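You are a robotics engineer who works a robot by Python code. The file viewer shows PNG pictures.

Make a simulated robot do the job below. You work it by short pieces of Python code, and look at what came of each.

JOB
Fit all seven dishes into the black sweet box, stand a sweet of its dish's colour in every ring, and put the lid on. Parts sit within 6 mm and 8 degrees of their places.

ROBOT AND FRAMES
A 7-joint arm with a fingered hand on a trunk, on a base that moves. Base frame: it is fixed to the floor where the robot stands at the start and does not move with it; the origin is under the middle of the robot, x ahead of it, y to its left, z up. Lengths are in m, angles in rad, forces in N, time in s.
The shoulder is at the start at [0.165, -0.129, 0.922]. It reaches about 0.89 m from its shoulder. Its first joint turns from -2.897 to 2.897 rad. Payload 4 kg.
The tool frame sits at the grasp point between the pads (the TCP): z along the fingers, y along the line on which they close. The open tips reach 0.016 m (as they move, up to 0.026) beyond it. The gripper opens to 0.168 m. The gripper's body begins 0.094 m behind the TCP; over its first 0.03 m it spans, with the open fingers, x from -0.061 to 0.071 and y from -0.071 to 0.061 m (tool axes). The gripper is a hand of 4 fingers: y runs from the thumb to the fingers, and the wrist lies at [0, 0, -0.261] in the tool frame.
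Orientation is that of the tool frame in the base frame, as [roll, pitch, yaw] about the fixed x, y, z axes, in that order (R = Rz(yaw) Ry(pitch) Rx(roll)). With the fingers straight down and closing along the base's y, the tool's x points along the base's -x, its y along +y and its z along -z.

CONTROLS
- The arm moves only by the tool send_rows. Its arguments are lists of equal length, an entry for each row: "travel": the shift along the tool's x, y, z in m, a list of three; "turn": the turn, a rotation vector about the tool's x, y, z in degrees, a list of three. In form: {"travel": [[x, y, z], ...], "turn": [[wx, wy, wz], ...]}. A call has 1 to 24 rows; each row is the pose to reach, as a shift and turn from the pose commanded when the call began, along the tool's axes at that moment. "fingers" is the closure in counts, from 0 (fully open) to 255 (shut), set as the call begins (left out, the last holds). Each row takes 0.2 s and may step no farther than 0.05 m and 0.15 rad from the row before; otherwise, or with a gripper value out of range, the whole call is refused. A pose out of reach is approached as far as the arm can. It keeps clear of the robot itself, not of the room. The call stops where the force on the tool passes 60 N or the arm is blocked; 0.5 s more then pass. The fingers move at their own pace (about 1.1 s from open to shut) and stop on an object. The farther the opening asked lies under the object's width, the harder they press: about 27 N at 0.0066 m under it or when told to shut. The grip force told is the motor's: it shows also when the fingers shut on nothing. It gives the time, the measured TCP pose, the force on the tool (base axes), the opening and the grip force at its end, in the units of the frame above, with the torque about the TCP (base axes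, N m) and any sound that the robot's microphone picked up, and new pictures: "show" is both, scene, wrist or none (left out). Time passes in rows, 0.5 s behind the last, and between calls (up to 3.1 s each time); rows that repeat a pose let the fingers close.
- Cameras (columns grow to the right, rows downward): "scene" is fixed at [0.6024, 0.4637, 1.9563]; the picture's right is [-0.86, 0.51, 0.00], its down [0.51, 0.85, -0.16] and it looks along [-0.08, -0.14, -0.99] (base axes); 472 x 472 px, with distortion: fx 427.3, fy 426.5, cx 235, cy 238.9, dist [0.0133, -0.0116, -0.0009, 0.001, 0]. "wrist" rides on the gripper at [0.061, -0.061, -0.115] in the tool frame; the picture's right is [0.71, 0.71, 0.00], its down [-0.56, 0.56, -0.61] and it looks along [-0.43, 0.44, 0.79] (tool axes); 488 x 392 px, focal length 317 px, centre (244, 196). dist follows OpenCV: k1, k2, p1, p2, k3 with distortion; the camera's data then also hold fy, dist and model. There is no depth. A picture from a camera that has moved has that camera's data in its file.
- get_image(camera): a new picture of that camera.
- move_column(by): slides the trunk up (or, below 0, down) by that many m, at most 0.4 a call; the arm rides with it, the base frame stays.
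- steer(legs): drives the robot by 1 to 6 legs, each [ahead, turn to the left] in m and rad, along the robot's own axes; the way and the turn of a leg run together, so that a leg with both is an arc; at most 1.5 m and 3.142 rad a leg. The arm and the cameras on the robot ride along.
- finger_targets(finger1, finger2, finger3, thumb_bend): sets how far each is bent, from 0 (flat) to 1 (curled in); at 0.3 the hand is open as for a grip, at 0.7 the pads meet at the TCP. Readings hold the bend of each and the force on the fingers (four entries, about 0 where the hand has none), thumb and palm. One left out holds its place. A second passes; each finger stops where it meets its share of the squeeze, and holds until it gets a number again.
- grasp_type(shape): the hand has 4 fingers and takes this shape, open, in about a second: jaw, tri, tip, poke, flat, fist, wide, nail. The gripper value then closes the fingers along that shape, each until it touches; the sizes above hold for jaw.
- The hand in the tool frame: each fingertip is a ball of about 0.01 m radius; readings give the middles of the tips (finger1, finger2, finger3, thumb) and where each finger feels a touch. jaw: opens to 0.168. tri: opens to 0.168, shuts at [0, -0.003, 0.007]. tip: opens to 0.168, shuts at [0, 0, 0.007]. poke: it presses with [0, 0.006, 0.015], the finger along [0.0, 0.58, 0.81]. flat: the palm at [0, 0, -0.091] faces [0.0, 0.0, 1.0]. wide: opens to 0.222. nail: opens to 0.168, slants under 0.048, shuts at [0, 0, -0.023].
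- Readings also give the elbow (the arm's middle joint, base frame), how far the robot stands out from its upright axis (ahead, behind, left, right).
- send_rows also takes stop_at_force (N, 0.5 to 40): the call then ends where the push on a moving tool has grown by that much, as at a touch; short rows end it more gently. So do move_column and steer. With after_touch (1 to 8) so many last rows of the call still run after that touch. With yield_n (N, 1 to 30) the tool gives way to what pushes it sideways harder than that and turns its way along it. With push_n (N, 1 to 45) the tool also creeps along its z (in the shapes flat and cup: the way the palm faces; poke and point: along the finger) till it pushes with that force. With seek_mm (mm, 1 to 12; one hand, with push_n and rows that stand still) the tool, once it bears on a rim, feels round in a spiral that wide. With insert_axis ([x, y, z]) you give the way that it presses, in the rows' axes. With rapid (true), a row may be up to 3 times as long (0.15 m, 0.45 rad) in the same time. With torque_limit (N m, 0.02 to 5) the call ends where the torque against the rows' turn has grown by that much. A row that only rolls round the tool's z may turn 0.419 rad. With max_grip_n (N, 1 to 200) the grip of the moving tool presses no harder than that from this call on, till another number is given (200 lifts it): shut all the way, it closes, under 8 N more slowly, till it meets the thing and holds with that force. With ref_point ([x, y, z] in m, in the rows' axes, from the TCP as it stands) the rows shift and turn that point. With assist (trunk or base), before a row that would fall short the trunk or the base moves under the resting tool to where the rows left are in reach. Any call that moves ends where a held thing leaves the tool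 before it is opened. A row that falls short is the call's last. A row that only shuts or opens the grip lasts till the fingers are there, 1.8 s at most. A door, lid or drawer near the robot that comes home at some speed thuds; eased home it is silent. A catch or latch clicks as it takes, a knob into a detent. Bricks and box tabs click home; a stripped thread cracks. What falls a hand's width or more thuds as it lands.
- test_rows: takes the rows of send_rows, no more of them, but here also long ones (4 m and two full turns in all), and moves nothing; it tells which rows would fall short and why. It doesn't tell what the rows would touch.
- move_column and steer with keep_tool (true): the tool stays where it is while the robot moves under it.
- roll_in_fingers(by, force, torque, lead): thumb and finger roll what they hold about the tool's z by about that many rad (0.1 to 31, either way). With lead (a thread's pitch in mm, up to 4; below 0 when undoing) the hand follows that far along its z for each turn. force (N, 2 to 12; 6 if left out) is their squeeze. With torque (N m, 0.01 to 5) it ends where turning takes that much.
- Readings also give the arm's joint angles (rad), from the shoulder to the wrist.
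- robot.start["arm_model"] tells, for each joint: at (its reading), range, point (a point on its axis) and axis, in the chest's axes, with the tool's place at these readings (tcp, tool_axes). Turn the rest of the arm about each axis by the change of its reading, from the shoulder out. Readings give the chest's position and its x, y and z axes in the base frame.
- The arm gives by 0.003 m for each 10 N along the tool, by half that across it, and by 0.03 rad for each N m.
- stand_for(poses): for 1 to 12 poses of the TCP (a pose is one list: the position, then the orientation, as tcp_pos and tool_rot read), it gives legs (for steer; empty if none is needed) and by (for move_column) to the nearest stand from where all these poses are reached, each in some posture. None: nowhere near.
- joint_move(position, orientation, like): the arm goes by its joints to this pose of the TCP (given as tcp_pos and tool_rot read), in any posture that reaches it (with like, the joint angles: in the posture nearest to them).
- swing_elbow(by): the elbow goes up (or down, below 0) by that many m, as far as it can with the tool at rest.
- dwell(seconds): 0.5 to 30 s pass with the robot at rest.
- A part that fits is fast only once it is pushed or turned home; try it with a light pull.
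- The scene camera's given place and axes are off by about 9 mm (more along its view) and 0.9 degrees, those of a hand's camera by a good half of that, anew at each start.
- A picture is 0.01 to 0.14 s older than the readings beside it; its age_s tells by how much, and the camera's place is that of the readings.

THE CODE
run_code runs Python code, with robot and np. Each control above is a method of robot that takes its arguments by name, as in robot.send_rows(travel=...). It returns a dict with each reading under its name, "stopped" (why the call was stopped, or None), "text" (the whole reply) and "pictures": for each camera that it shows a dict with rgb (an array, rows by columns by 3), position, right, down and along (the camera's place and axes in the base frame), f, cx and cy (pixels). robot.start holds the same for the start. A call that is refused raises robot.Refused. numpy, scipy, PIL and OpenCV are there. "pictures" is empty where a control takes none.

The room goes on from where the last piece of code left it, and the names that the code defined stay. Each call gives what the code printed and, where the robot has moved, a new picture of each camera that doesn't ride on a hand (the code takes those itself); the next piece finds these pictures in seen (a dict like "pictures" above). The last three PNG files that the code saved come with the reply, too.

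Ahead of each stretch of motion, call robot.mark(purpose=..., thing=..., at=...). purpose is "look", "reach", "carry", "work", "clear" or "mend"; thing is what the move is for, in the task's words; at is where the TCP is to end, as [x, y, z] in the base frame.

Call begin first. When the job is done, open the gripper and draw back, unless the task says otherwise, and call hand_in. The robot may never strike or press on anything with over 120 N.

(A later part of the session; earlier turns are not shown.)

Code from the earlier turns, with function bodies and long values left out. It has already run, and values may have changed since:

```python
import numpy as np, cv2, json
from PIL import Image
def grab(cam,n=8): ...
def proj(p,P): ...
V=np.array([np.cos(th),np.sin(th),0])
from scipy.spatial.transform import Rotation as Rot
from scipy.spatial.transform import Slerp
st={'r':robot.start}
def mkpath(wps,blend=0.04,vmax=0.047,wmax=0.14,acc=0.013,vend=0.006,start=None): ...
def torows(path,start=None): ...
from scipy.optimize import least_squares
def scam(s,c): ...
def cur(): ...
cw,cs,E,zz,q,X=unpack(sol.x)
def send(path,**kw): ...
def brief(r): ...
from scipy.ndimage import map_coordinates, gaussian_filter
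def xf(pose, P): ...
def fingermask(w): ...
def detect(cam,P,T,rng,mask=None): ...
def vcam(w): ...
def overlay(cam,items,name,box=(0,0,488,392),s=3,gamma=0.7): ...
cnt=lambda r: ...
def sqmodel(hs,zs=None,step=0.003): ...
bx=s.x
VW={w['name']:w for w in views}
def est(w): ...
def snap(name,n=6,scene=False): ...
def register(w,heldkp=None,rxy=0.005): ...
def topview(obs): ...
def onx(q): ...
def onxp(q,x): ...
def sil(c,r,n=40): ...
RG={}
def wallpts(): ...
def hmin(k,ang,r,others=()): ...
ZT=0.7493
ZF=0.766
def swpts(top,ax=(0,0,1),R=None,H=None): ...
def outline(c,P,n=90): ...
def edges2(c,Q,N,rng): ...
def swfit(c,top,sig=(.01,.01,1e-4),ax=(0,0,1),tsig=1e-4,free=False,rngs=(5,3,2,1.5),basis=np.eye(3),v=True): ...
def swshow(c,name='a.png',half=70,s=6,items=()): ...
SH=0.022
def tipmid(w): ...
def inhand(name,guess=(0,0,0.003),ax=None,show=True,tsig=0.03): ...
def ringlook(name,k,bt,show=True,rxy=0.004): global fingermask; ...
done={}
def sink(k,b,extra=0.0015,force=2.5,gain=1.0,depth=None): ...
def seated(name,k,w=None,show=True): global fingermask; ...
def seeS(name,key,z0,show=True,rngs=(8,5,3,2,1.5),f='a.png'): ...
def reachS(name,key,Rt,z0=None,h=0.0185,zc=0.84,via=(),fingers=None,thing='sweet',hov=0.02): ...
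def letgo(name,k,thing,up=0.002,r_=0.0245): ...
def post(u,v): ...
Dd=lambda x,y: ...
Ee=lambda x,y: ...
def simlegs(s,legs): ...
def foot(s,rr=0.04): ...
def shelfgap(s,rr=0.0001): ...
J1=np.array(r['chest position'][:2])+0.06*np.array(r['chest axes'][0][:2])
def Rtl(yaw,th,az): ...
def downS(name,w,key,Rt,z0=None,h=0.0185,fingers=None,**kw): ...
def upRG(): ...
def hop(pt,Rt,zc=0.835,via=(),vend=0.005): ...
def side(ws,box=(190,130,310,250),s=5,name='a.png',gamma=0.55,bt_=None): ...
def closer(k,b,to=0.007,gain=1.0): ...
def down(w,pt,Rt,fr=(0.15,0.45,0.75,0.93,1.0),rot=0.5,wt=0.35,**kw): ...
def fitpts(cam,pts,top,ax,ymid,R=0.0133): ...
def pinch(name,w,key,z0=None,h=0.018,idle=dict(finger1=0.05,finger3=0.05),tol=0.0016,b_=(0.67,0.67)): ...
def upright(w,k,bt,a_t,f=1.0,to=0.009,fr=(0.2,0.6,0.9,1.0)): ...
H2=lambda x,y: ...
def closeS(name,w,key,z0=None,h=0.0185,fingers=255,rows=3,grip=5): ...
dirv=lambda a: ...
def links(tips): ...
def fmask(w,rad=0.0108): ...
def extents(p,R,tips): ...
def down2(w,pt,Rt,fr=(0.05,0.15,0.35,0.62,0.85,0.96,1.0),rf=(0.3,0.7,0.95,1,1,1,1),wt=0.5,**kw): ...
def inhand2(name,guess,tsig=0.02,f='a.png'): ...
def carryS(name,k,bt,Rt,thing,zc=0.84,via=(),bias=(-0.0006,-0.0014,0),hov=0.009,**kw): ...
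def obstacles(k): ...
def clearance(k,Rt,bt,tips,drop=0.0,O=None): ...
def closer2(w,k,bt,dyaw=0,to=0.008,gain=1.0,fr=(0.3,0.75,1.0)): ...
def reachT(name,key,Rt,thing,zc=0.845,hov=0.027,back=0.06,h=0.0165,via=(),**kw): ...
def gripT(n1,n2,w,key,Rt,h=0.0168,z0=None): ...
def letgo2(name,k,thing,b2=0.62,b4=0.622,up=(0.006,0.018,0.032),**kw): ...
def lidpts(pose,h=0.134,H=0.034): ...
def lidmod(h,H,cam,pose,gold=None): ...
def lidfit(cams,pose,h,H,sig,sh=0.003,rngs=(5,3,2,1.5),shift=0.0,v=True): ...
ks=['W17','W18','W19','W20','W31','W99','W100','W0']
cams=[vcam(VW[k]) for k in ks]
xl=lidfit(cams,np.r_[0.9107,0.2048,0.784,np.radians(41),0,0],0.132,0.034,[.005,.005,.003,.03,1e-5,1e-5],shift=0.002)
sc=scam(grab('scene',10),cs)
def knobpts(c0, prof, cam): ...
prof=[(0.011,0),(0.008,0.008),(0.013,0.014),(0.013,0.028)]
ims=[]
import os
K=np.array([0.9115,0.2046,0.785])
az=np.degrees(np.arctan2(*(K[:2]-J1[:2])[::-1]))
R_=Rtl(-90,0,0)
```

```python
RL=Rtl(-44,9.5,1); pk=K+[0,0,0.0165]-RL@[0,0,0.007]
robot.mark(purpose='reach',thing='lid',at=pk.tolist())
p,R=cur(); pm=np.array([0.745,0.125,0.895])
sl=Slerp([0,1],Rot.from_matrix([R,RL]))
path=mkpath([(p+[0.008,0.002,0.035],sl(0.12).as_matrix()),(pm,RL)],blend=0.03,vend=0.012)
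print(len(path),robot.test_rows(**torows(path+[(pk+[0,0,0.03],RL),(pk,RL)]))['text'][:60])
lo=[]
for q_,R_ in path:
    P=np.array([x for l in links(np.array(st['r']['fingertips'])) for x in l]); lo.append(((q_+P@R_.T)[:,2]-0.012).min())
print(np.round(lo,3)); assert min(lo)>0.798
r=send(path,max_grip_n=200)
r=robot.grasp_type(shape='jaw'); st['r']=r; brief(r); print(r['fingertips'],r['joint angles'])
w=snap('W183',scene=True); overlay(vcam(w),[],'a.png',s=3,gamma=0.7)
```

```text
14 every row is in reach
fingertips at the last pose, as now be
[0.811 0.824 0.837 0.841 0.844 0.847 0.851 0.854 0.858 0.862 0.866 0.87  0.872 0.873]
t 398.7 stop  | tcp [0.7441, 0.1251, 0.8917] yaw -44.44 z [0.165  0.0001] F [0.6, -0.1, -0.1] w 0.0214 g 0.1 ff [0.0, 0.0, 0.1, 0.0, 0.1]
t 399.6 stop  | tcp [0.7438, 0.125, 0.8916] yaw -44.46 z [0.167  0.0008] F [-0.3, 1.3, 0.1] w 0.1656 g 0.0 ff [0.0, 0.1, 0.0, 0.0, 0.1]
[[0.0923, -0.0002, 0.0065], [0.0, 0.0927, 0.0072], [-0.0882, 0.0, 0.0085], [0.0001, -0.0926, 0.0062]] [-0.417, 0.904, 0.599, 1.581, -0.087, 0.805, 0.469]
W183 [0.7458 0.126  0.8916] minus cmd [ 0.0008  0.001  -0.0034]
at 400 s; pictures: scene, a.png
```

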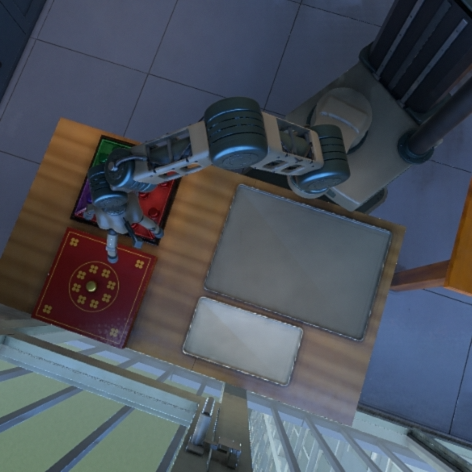

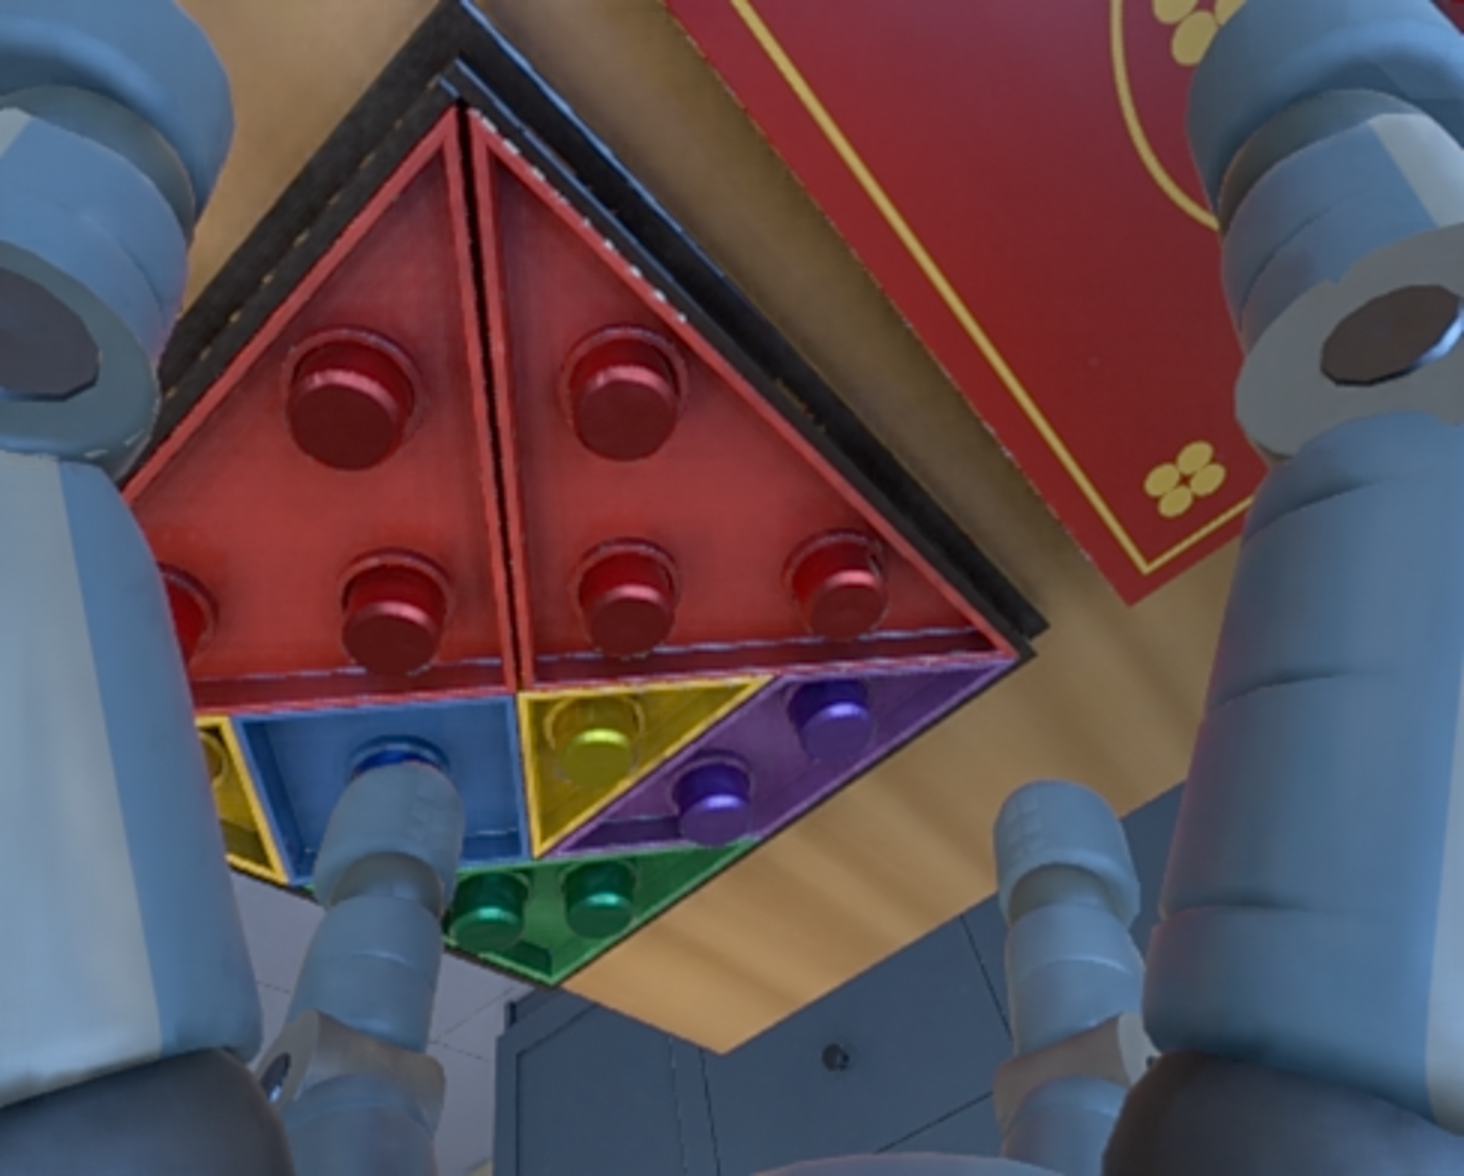

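```python
w=VW['W183']; w.pop('E',None); m=fmask(w); c=vcam(w)
for P in done.values(): cv2.fillConvexPoly(m,cv2.convexHull(proj(c,swpts(np.r_[P[:2],ZF+SH],R=0.015)).clip(-4000,4000).astype(np.int32)),1)
fm0=fingermask; fingermask=lambda w_:m
try: c=register(w,rxy=0.004)
finally: fingermask=fm0
c['mask']=fmask(w); items=[]
for k in RG:
    try:
        t_,a_=swfit(c,np.r_[RG[k][:2],ZF+SH],sig=(.002,.002,.0005),tsig=1e-4,rngs=(2,1.5,1.5),v=False); print(k,((t_-np.r_[RG[k][:2],ZF+SH])*1000).round(1),len(c['last'][1]))
    except Exception as e: print(k,'hidden')
    items.append((swpts(np.r_[RG[k][:2],ZF+SH])[::3],(255,255,255)))
Pb,_,_=sqmodel([0.1253,0.1345,0.1345],[0,0.758-bx[2],ZT-bx[2]])
overlay(c,[(xf(bx[:4],Pb),(0,255,255)),(lidpts(xl[:4],xl[6],xl[7])[:320],(0,255,0))],'a.png',s=3,gamma=0.55)
cc=dict(c); overlay(cc,[],'b.png',box=(140,160,350,335),s=6,gamma=0.6)
```

```text
register [-3.  -0.9  0.5  0.   0.2  0.5] 1956
L2_0 [-0.4  0.6 -0.1] 74
L2_1 [ 0.3 -1.1  0. ] 83
L2_2 [-1.   0.3 -0. ] 87
L1_0 [ 0.6 -1.3 -0.1] 84
L1_1 [ 0.3  0.2 -0. ] 81
L1_2 [0. 0. 0.] 0
P_0 [ 1.  -1.9  0.2] 80
P_1 [ 0.5 -1.8  0. ] 86
M_0 [ 0.6 -2.4  0.2] 74
M_1 [-0.6 -2.4  0.1] 88
S2_0 [-0.1 -1.7  0.1] 66
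S1_0 [0. 0. 0.] 0
Q_0 [ 1.2 -0.3  0. ] 34
at 400 s; pictures: a.png, b.png
```

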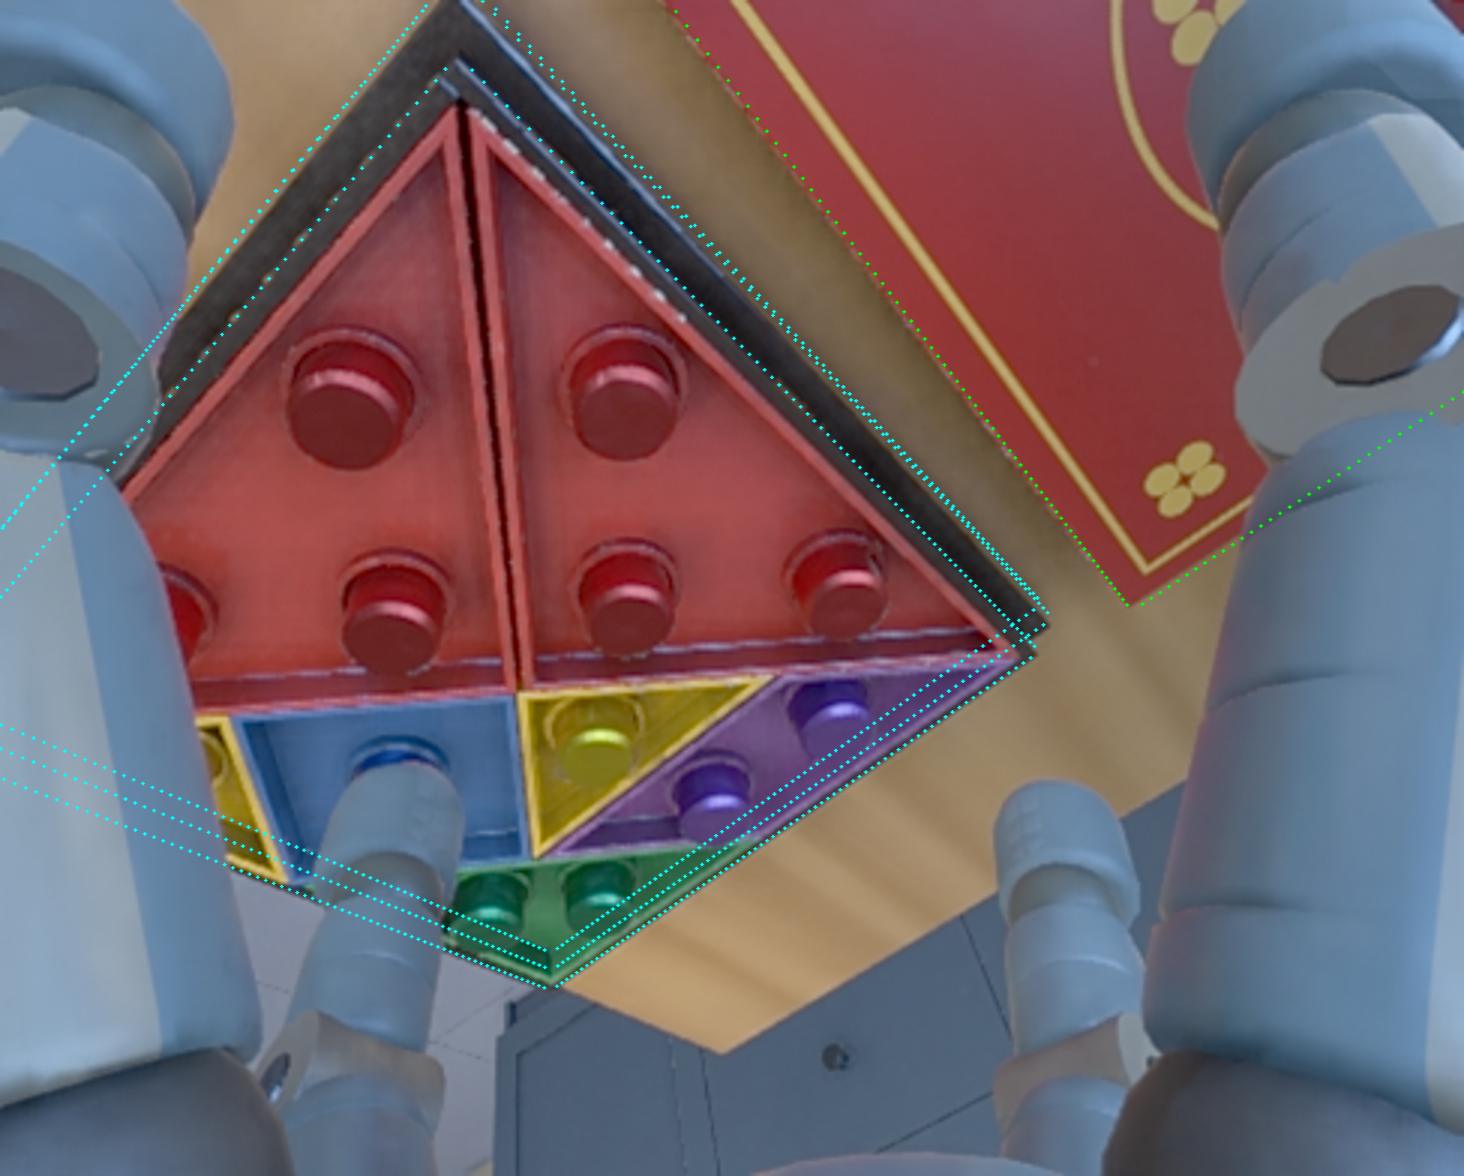

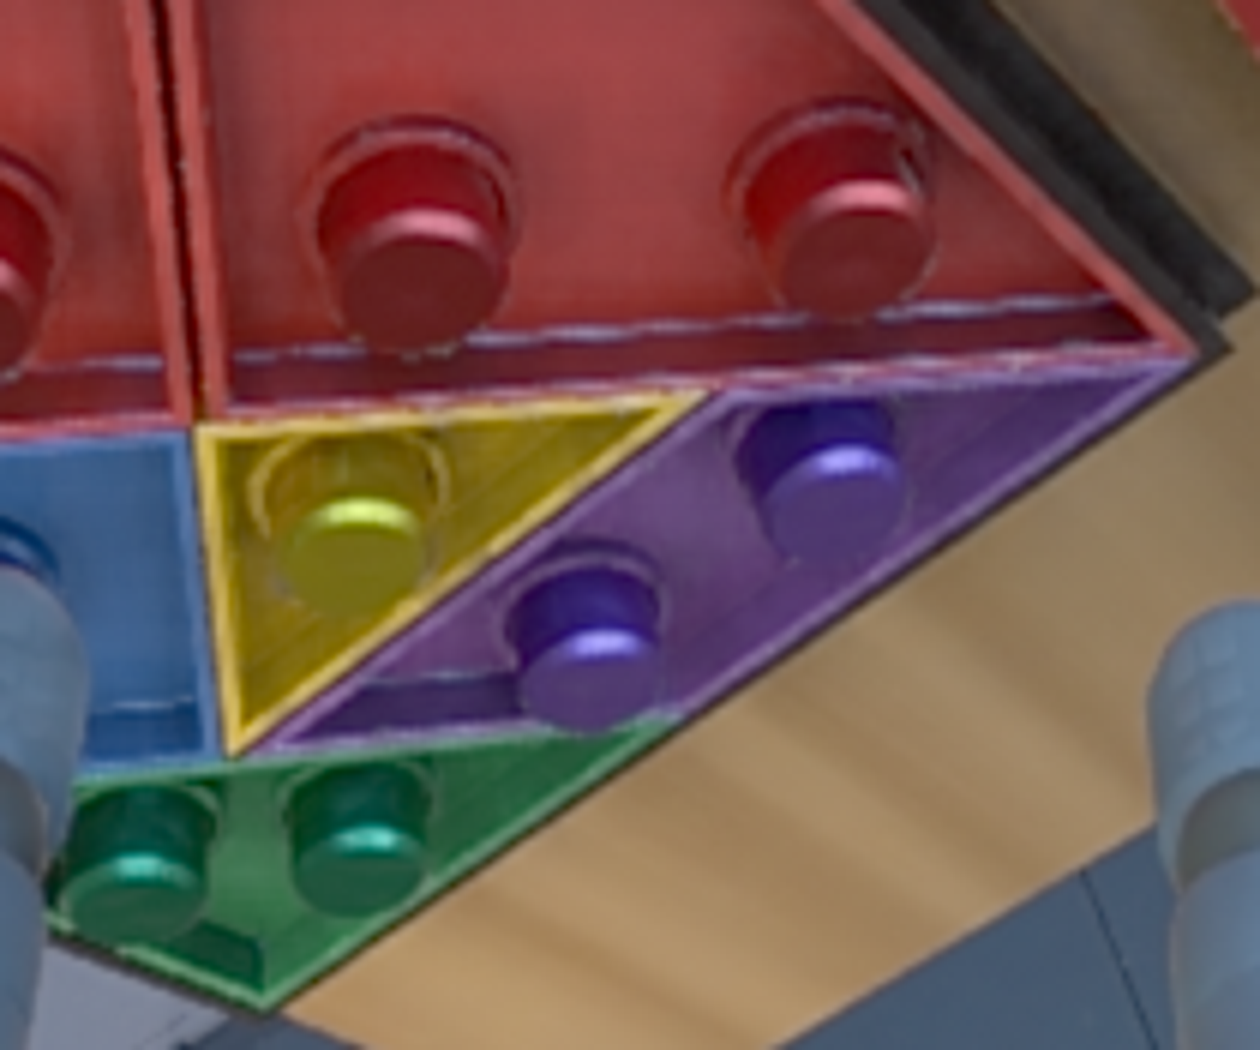

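```python
xl1=lidfit([c],np.r_[xl[:4],0,0],xl[6],xl[7],[.005,.005,1e-5,.02,1e-5,1e-5],sh=1e-6,rngs=(3,2,1.5))
E183=w['E'].copy(); print('tp-cmd',w['tp']-w['cmd'][0],'est-cmd',est(w)[0]-w['cmd'][0])
K=np.r_[xl1[:2],0.785]
RL=Rtl(-44,9.5,1); pk=K+[0,0,0.0165]-RL@[0,0,0.007]
ph=pk+[0.001,0,0.018]
p,R=cur()
path=mkpath([(np.r_[ph[:2]-[0.004,0.002],0.875],RL),(ph,RL)],blend=0.04,vend=0.005)
print(len(path),robot.test_rows(**torows(path))['text'][:30])
r=send(path,fingers=cnt(0.038)); print(r['fingertips'],r['joint angles'])
w=snap('W184',scene=True); c=vcam(w); overlay(c,[(lidpts(np.r_[K,xl1[3]],xl[6],xl[7])[:320],(0,255,0)),(knobpts(K,[(0.011,0),(0.013,0.012),(0.013,0.022)],c),(0,255,255))],'a.png',s=3,gamma=0.7)
```

```text
lid [0.9098 0.2057 0.785 ] yaw 41.04 tilt [ 0. -0.] half 0.1327 H 0.0355 n [75] med 0.15 
tp-cmd [ 0.0008  0.001  -0.0034] est-cmd [-0.0022  0.0001 -0.0029]
9 every row is in reach
fingerti
t 401.9 stop  | tcp [0.9102, 0.2059, 0.8245] yaw -44.54 z [ 0.1636 -0.0003] F [0.6, 0.6, -0.1] w 0.054 g 0.0 ff [0.0, 0.1, 0.0, 0.0, 0.1]
[[0.0327, 0.0002, 0.0048], [0.0004, 0.0332, 0.0053], [-0.0328, 0.0002, 0.0051], [0.0, -0.0352, 0.0058]] [-0.019, 0.152, 1.333, 0.461, -0.005, 1.182, 0.763]
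W184 [0.9112 0.206  0.8242] minus cmd [ 0.0016  0.0003 -0.0022]
at 402 s; pictures: scene, a.png
```

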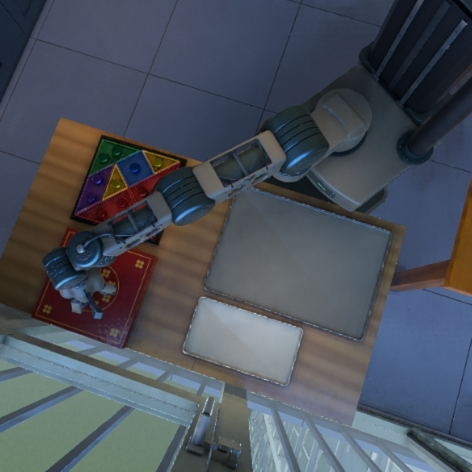

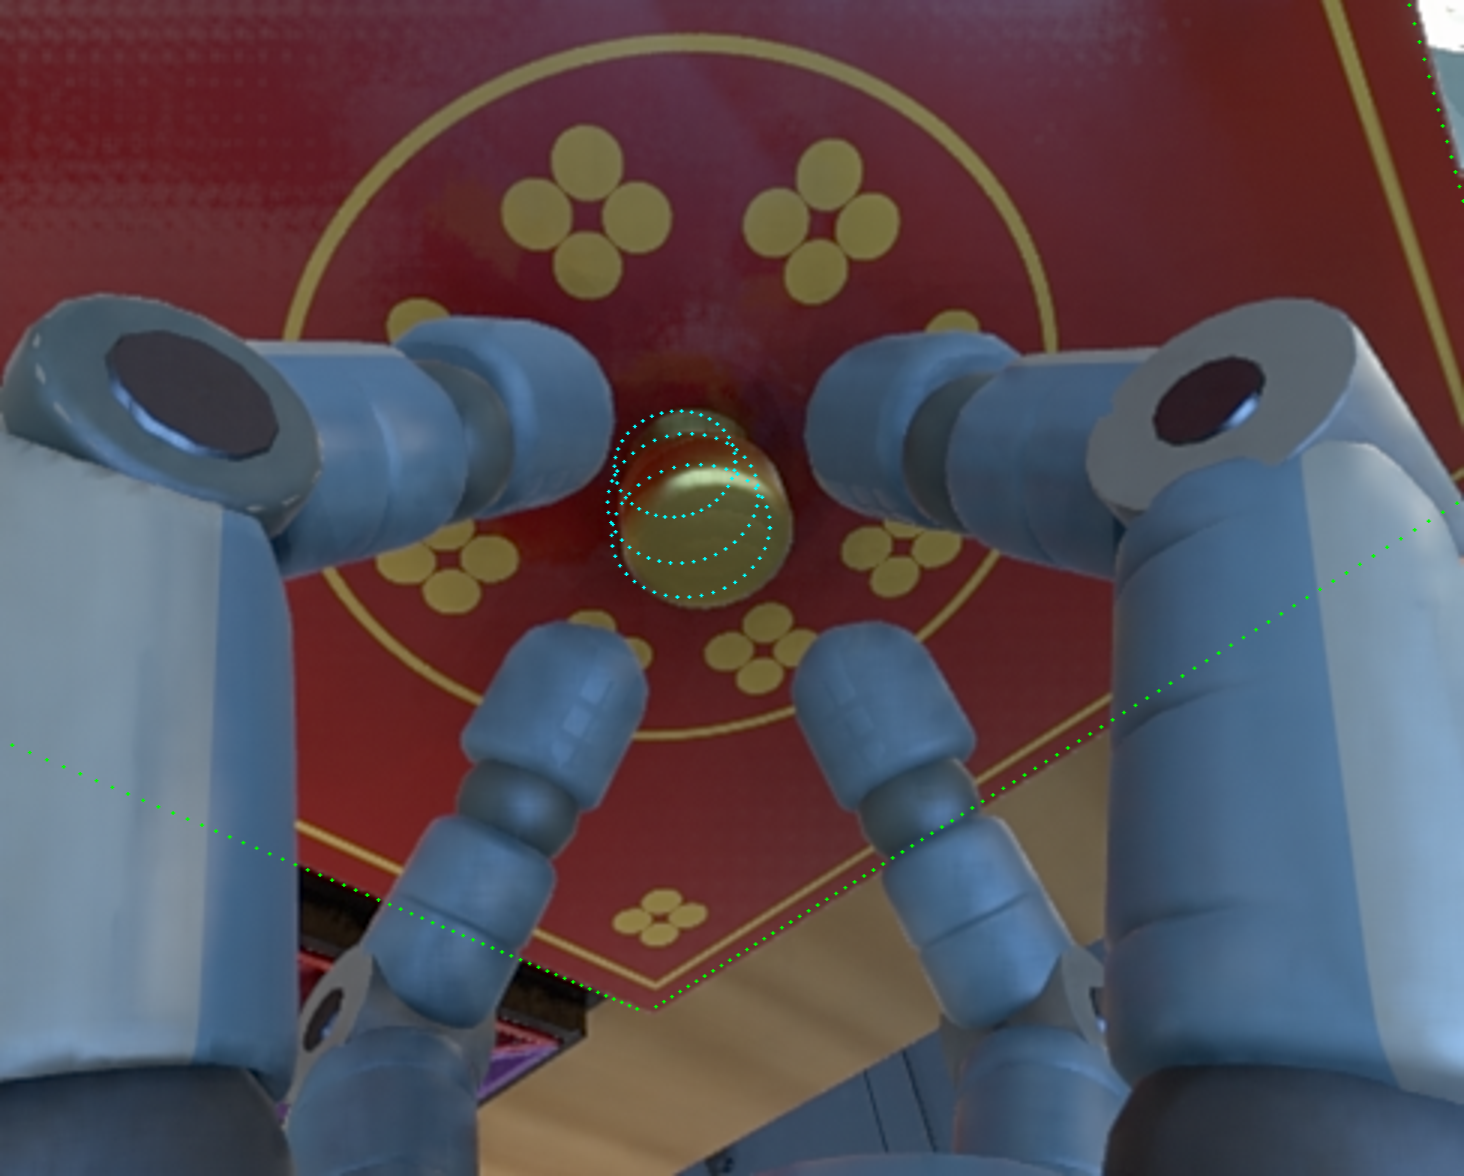

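```python
c=vcam(w); c['mask']=fmask(w,0.012)
xl2=lidfit([c],np.r_[K+[0.003,0.001,0],xl1[3],0,0],xl[6],xl[7],[.005,.005,1e-5,.01,1e-5,1e-5],sh=1e-6,rngs=(4,3,2,1.5))
def ortho(c,pose,half=0.14,res=0.00025):
    g=np.arange(-half,half,res)+res/2; X,Y=np.meshgrid(g,-g); W=xf(pose,np.c_[X.ravel(),Y.ravel()]); q=proj(c,W)
    a=np.stack([map_coordinates(c['rgb'][...,k],[q[:,1]-0.5,q[:,0]-0.5],order=3,mode='constant') for k in range(3)],-1).reshape(len(g),len(g),3)
    return (255*(a.clip(0,255)/255)**0.7).astype(np.uint8)
a=ortho(c,xl2[:6])
for x_ in np.arange(0,1121,80): a[:,min(x_,1119)]=a[:,min(x_,1119)]//2+60; a[min(x_,1119)]=a[min(x_,1119)]//2+60
Image.fromarray(a).save('a.png')
```

```text
lid [0.912  0.2047 0.785 ] yaw 40.97 tilt [-0.  0.] half 0.1327 H 0.0355 n [47] med 0.14
at 402 s; pictures: a.png
```

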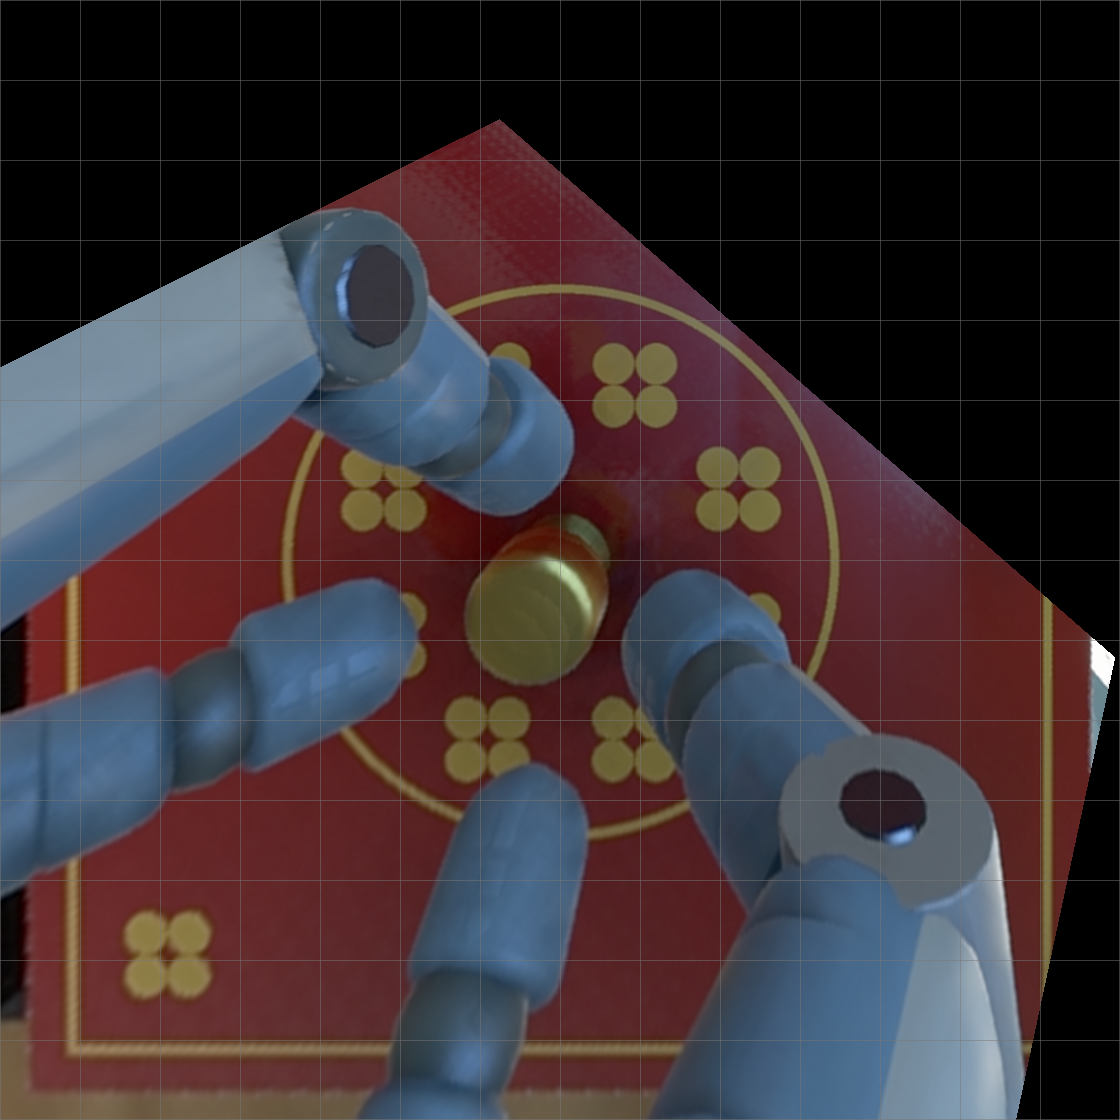

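```python
def patmod(q):
    rc,hl,wd,rf,pp,rp,cf=q; P=[];T=[]
    t=np.arange(0,6.283,0.04)
    for r_ in (rc-wd/2,rc+wd/2): P.append(np.c_[r_*np.cos(t),r_*np.sin(t),0*t]); T.append(np.c_[-np.sin(t),np.cos(t),0*t])
    A,B,_=sqmodel([hl-wd/2,hl+wd/2]); P.append(A); T.append(B)
    cs_=[(rf*np.cos(a),rf*np.sin(a)) for a in np.radians(22.5+45*np.arange(8))]+[(sx*cf,sy*cf) for sx in (-1,1) for sy in (-1,1)]
    for cx_,cy_ in cs_:
        for a in np.radians([45,135,225,315]):
            t=a+np.radians(np.linspace(-95,95,9)); P.append(np.c_[cx_+pp*1.41421*np.cos(a)+rp*np.cos(t),cy_+pp*1.41421*np.sin(a)+rp*np.sin(t),0*t]); T.append(np.c_[-np.sin(t),np.cos(t),0*t])
    return np.concatenate(P),np.concatenate(T),None
def patfit(cams,pose,q,sig,sq=1e-7,rngs=(2,1.5,1.2),v=True):
    x0=np.r_[pose,q]; x=x0.copy(); sg=np.r_[sig,[sq]*7]
    for rng in rngs:
        P,T,_=patmod(x[6:]); D=[detect(c,xf(x[:6],P),xf(x[:6],P+T)-xf(x[:6],P),rng,c.get('mask')) for c in cams]
        def f(x):
            W=xf(x[:6],patmod(x[6:])[0]); d=np.concatenate([((proj(c,W[ok])-q_[ok])*n_[ok]).sum(1)/0.4 for c,(q_,n_,ok) in zip(cams,D)])
            return np.r_[np.sign(d)*np.sqrt(np.log1p(d*d)),3*(x-x0)/sg]
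        s=least_squares(f,x,x_scale=sg); x=s.x
    if v: print('pattern',x[:3],'yaw %.2f'%np.degrees(x[3]),'tilt',np.degrees(x[4:6]).round(2),'n',len(s.fun),'med %.2f'%(np.median(abs(s.fun))*0.4),(x[6:]*1000).round(2) if sq>1e-6 else '')
    return x[:6],x[6:]
q0=np.array([0.0683,0.122,0.0022,0.048,0.0053,0.0053,0.098])
lp,qp=patfit([c],xl2[:6],q0,[.003,.003,1e-6,.01,.01,.01],sq=0.002)
overlay(c,[(xf(lp,patmod(qp)[0]),(0,255,255)),(knobpts(lp[:3],[(0.011,0),(0.0135,0.013),(0.0135,0.0225)],c),(255,255,255))],'a.png',s=3,gamma=0.7)
print('knob pinch point in tool',((lp[:3]+[0,0,0.0165]-w['tp'])@w['tR']).round(4),'tp',w['tp'])
```

```text
pattern [0.9126 0.2045 0.785 ] yaw 40.87 tilt [0.01 0.1 ] n 528 med 0.07 [ 68.38 121.78   2.21  47.94   5.33   5.18  98.07]
knob pinch point in tool [-0.0028 -0.0006  0.0226] tp [0.9112 0.206  0.8242]
at 402 s; pictures: a.png
```

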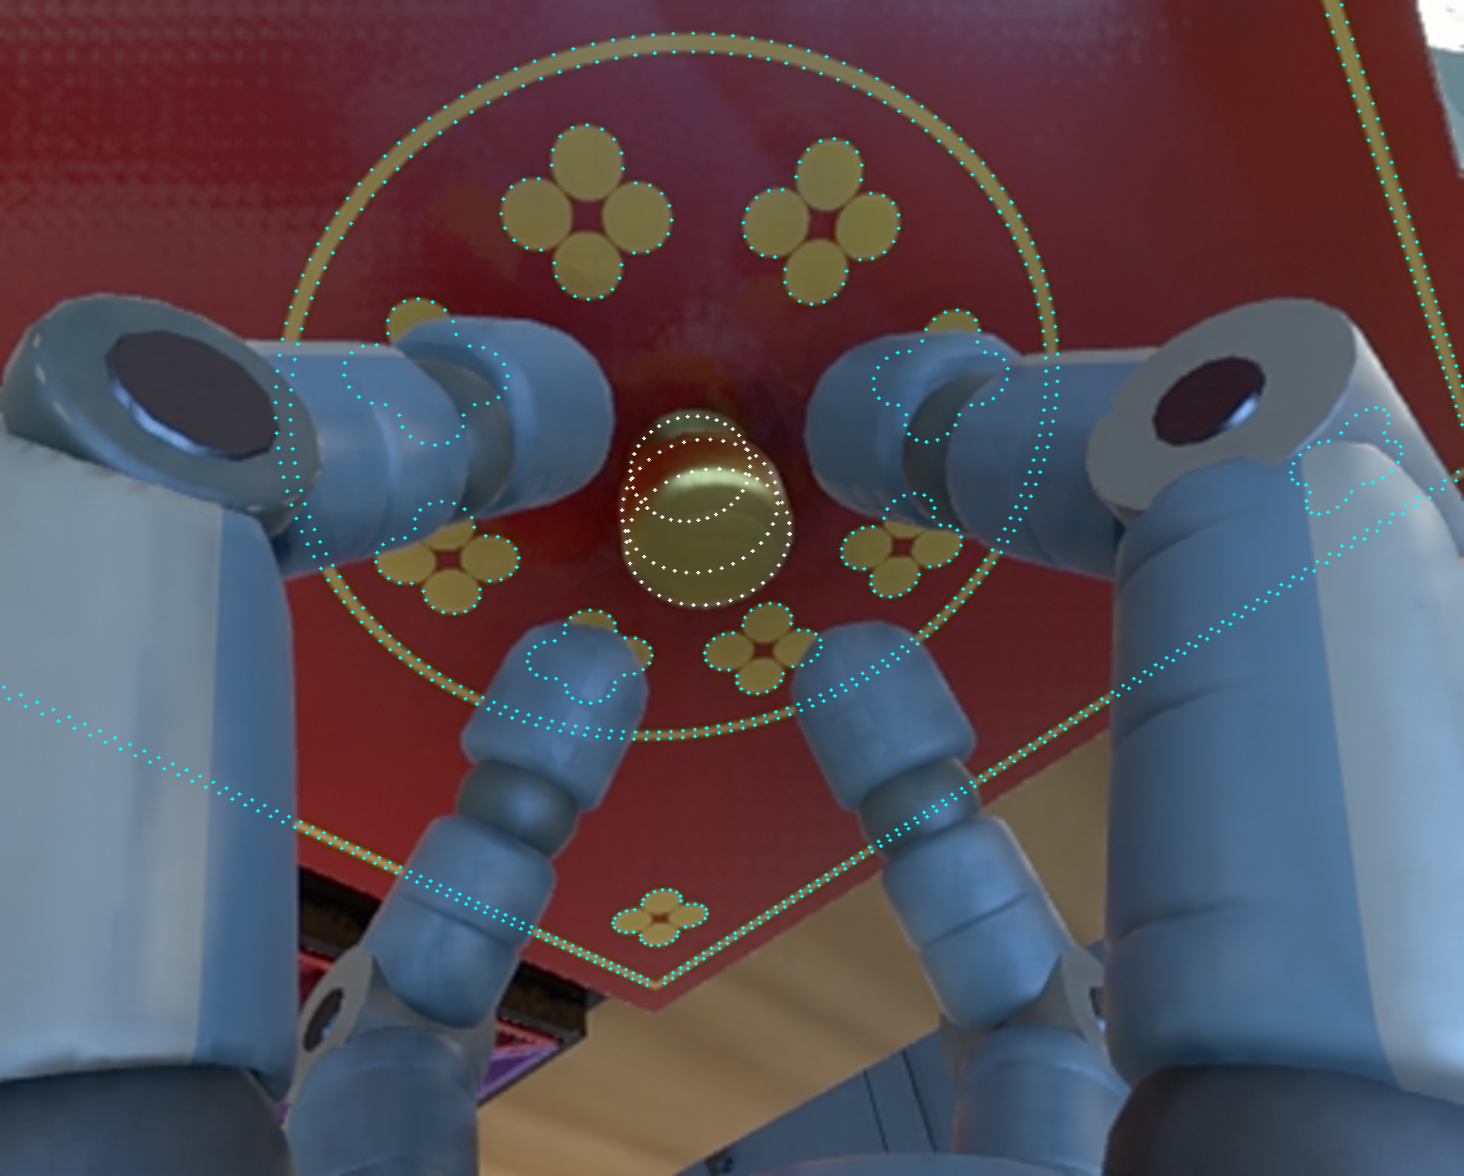

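```python
def lidsee(name,guess,sig=(.003,.003,.003,.02,.02,.02),show='a.png',rngs=(4,2.5,1.5,1.2),scene=True):
    w=snap(name,scene=scene); c=vcam(w); c['mask']=fmask(w,0.012)
    if callable(guess): guess=guess(w)
    l,_=patfit([c],guess,qp,sig,rngs=rngs); w['lid']=l
    Rl=Rot.from_rotvec([0,0,l[3]]).as_matrix()@Rot.from_rotvec([l[4],l[5],0]).as_matrix()
    w['lt']=((l[:3]-w['tp'])@w['tR'],w['tR'].T@Rl); print('lid top centre in tool',w['lt'][0].round(4),'normal in tool',w['lt'][1][:,2].round(4))
    if show: overlay(c,[(xf(l,patmod(qp)[0]),(0,255,255))],show,s=2,gamma=0.7)
    return w
d=lp[:3]+[0,0,0.0168]-(w['tp']+w['tR']@[0,0,0.0063]); print(d)
p,R=cur()
r=send([(p+d*[g,g,f],R) for f,g in zip((0.12,0.4,0.68,0.88,0.97,1),(0.5,1,1,1,1,1))],stop_at_force=3)
w=lidsee('W185',lp); print('pinch',((w['lid'][:3]+[0,0,0.0168]-w['tp'])@w['tR']).round(4),r['fingertips'])
```

```text
[ 0.0003 -0.0015 -0.0162]
t 403.3 stop  | tcp [0.9088, 0.2028, 0.8086] yaw -44.54 z [ 0.1636 -0.0003] F [0.6, 0.3, 0.0] w 0.0564 g 0.0 ff [0.0, 0.0, 0.0, 0.0, 0.7]
   touch [None, None, None, [-0.0063, -0.0399, 0.018]]
W185 [0.91   0.2033 0.8084] minus cmd [-0.     -0.0008 -0.0019]
pattern [0.9126 0.2035 0.7844] yaw 40.98 tilt [0.05 0.15] n 499 med 0.08 
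lid top centre in tool [-0.0008 -0.0011  0.0241] normal in tool [ 0.1176  0.1188 -0.9859]
pinch [0.0011 0.0009 0.0075] [[0.0371, 0.0003, 0.0062], [0.0002, 0.0364, 0.0059], [-0.0364, 0.0, 0.0066], [0.0003, -0.0383, 0.0072]]
at 403 s; pictures: scene, a.png
```

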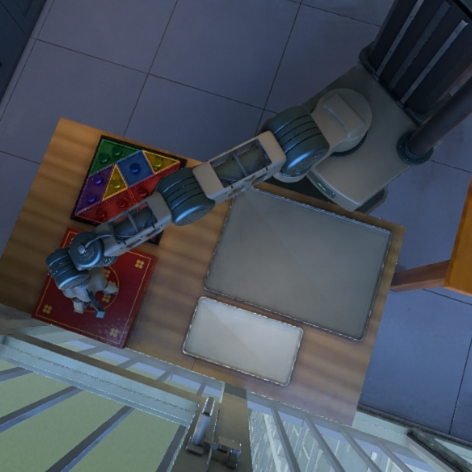

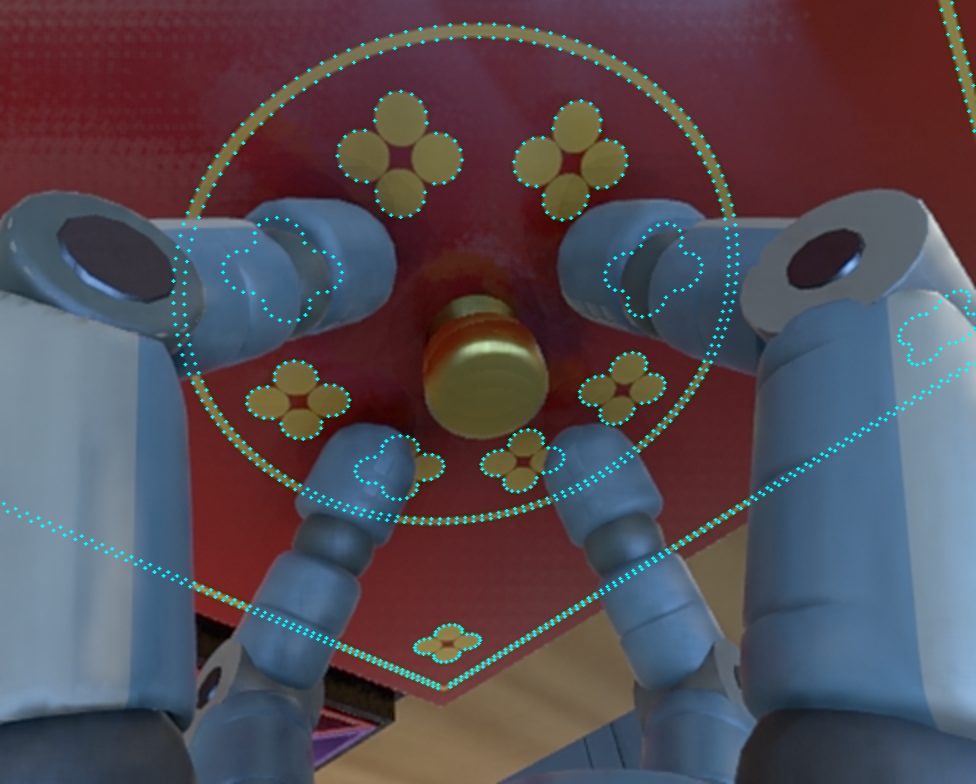

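```python
p,R=cur()
r=send([(p+[0.0012,0,0.0003],R)]*4,fingers=255,max_grip_n=22); print(r['fingertips'],r['finger forces'])
w=lidsee('W186',w['lid']); print('pinch',((w['lid'][:3]+[0,0,0.0168]-w['tp'])@w['tR']).round(4))
```

```text
t 404.6 stop  | tcp [0.9089, 0.2026, 0.8101] yaw -44.55 z [ 0.165  -0.0017] F [-1.7, 0.9, 0.0] w 0.0298 g 0.0 ff [0.0, 0.0, 0.0, 0.0, 1.3]
   mean force [-0.21, 0.11, -0.04]
   touch [None, None, None, [-0.0002, -0.0144, 0.009]]
[[0.0263, 0.0002, 0.0062], [-0.0005, 0.0265, 0.0059], [-0.0249, -0.0002, 0.0061], [0.0, -0.0218, 0.0068]] [0.0, 0.0, 0.0, 0.0, 1.3, 0.0]
W186 [0.9105 0.2035 0.8098] minus cmd [-0.0007 -0.0007 -0.0007]
pattern [0.9128 0.2035 0.786 ] yaw 40.93 tilt [-0.    0.15] n 455 med 0.16 
lid top centre in tool [-0.0011 -0.0013  0.0239] normal in tool [ 0.1176  0.1194 -0.9859]
pinch [0.0008 0.0007 0.0073]
at 405 s; pictures: scene, a.png
```

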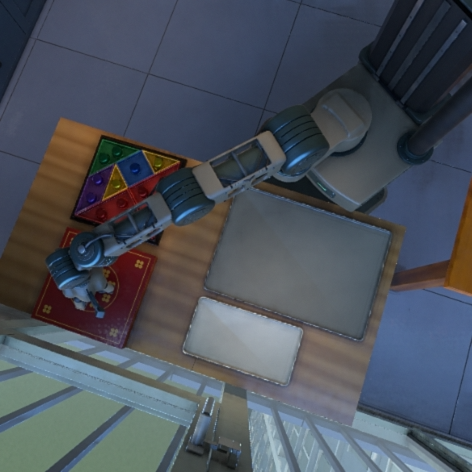

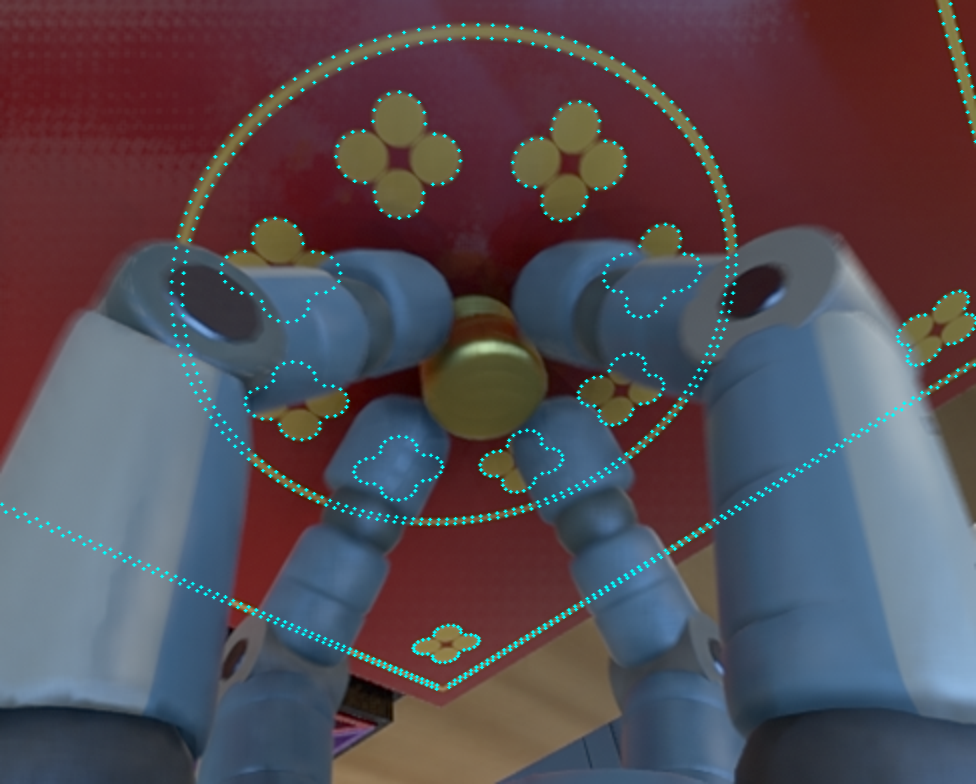

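```python
p,R=cur()
r=send([(p,R)]*3); print(r['fingertips'],r['finger forces'])
w=lidsee('W187',w['lid']); print('pinch',((w['lid'][:3]+[0,0,0.0168]-w['tp'])@w['tR']).round(4))
```

```text
t 405.6 stop  | tcp [0.9104, 0.2024, 0.8071] yaw -44.49 z [ 0.1643 -0.0022] F [0.1, -0.7, -0.6] w 0.0268 g 22.1 ff [18.8, 19.5, 19.3, 0.0, 18.6]
   mean force [0.38, -0.1, 0.38]
   touch [[0.0136, -0.0002, 0.0062], [-0.0008, 0.0134, 0.0048], [-0.0125, -0.0018, 0.0073], [0.0002, -0.014, 0.0062]]
[[0.0193, 0.0001, 0.0059], [-0.0005, 0.0187, 0.0055], [-0.019, -0.0007, 0.0049], [-0.0004, -0.0197, 0.0047]] [18.8, 19.5, 19.3, 0.0, 18.6, 0.0]
W187 [0.9115 0.2036 0.8074] minus cmd [ 0.0003 -0.0005 -0.0031]
pattern [0.913  0.2039 0.7843] yaw 40.88 tilt [-0.02  0.14] n 450 med 0.08 
lid top centre in tool [-0.0014 -0.0019  0.023 ] normal in tool [ 0.1167  0.119  -0.986 ]
pinch [0.0005 0.0001 0.0064]
at 406 s; pictures: scene, a.png
```

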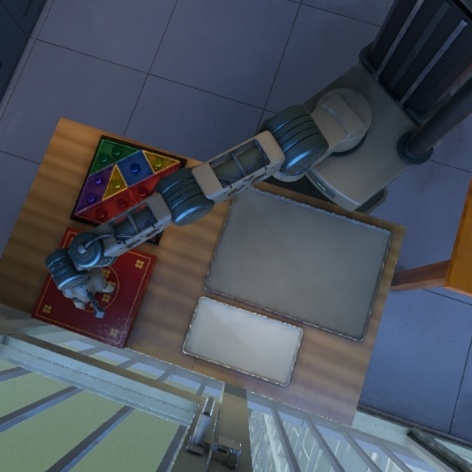

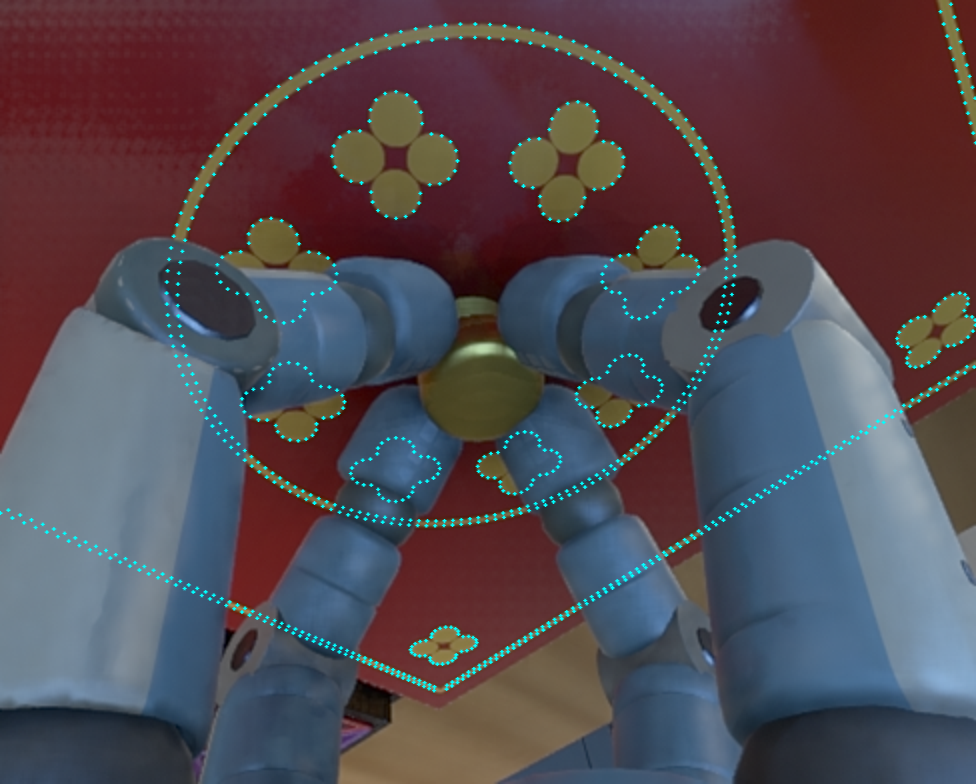

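```python
def lidguess(w0):
    def g(w):
        c_=w['tp']+w['tR']@w0['lt'][0]; Rl=w['tR']@w0['lt'][1]; yaw=np.arctan2(Rl[1,0],Rl[0,0]); rv=Rot.from_matrix(Rot.from_rotvec([0,0,-yaw]).as_matrix()@Rl).as_rotvec()
        return np.r_[c_,yaw+rv[2],rv[:2]]
    return g
ZL=0.758+0.0355
robot.mark(purpose='carry',thing='lid',at=[bx[0],bx[1],ZL+0.023])
p,R=cur(); Vn=np.r_[V[:2],0]
r=send([(p+[0,0,dz]-Vn*dv,R) for dz,dv in ((0.003,0),(0.009,0),(0.019,0.001),(0.032,0.003),(0.046,0.006),(0.057,0.010),(0.063,0.014),(0.063,0.014))])
print(r['force'],r['moment'])
w=lidsee('W188',lidguess(VW['W187']),sig=(.003,.003,.003,.03,.1,.1),rngs=(6,4,2.5,1.5,1.2))
```

```text
t 407.4 stop  | tcp [0.9005, 0.1959, 0.8708] yaw -44.54 z [ 0.1691 -0.    ] F [0.3, 1.0, -3.1] w 0.0268 g 22.1 ff [18.8, 19.2, 18.9, 0.0, 18.3]
   touch [[0.0147, -0.0006, 0.0061], [0.0, 0.0127, 0.0056], [-0.0124, 0.0006, 0.0069], [0.0001, -0.0137, 0.0061]]
[0.3, 1.0, -3.1] [-0.02, -0.01, -0.05]
W188 [0.9016 0.196  0.8708] minus cmd [ 0.001   0.001  -0.0028]
pattern [0.9032 0.1963 0.8476] yaw 40.48 tilt [-0.41 -0.61] n 446 med 0.07 
lid top centre in tool [-0.0014 -0.0018  0.0231] normal in tool [ 0.1071  0.1123 -0.9879]
at 407 s; pictures: scene, a.png
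```

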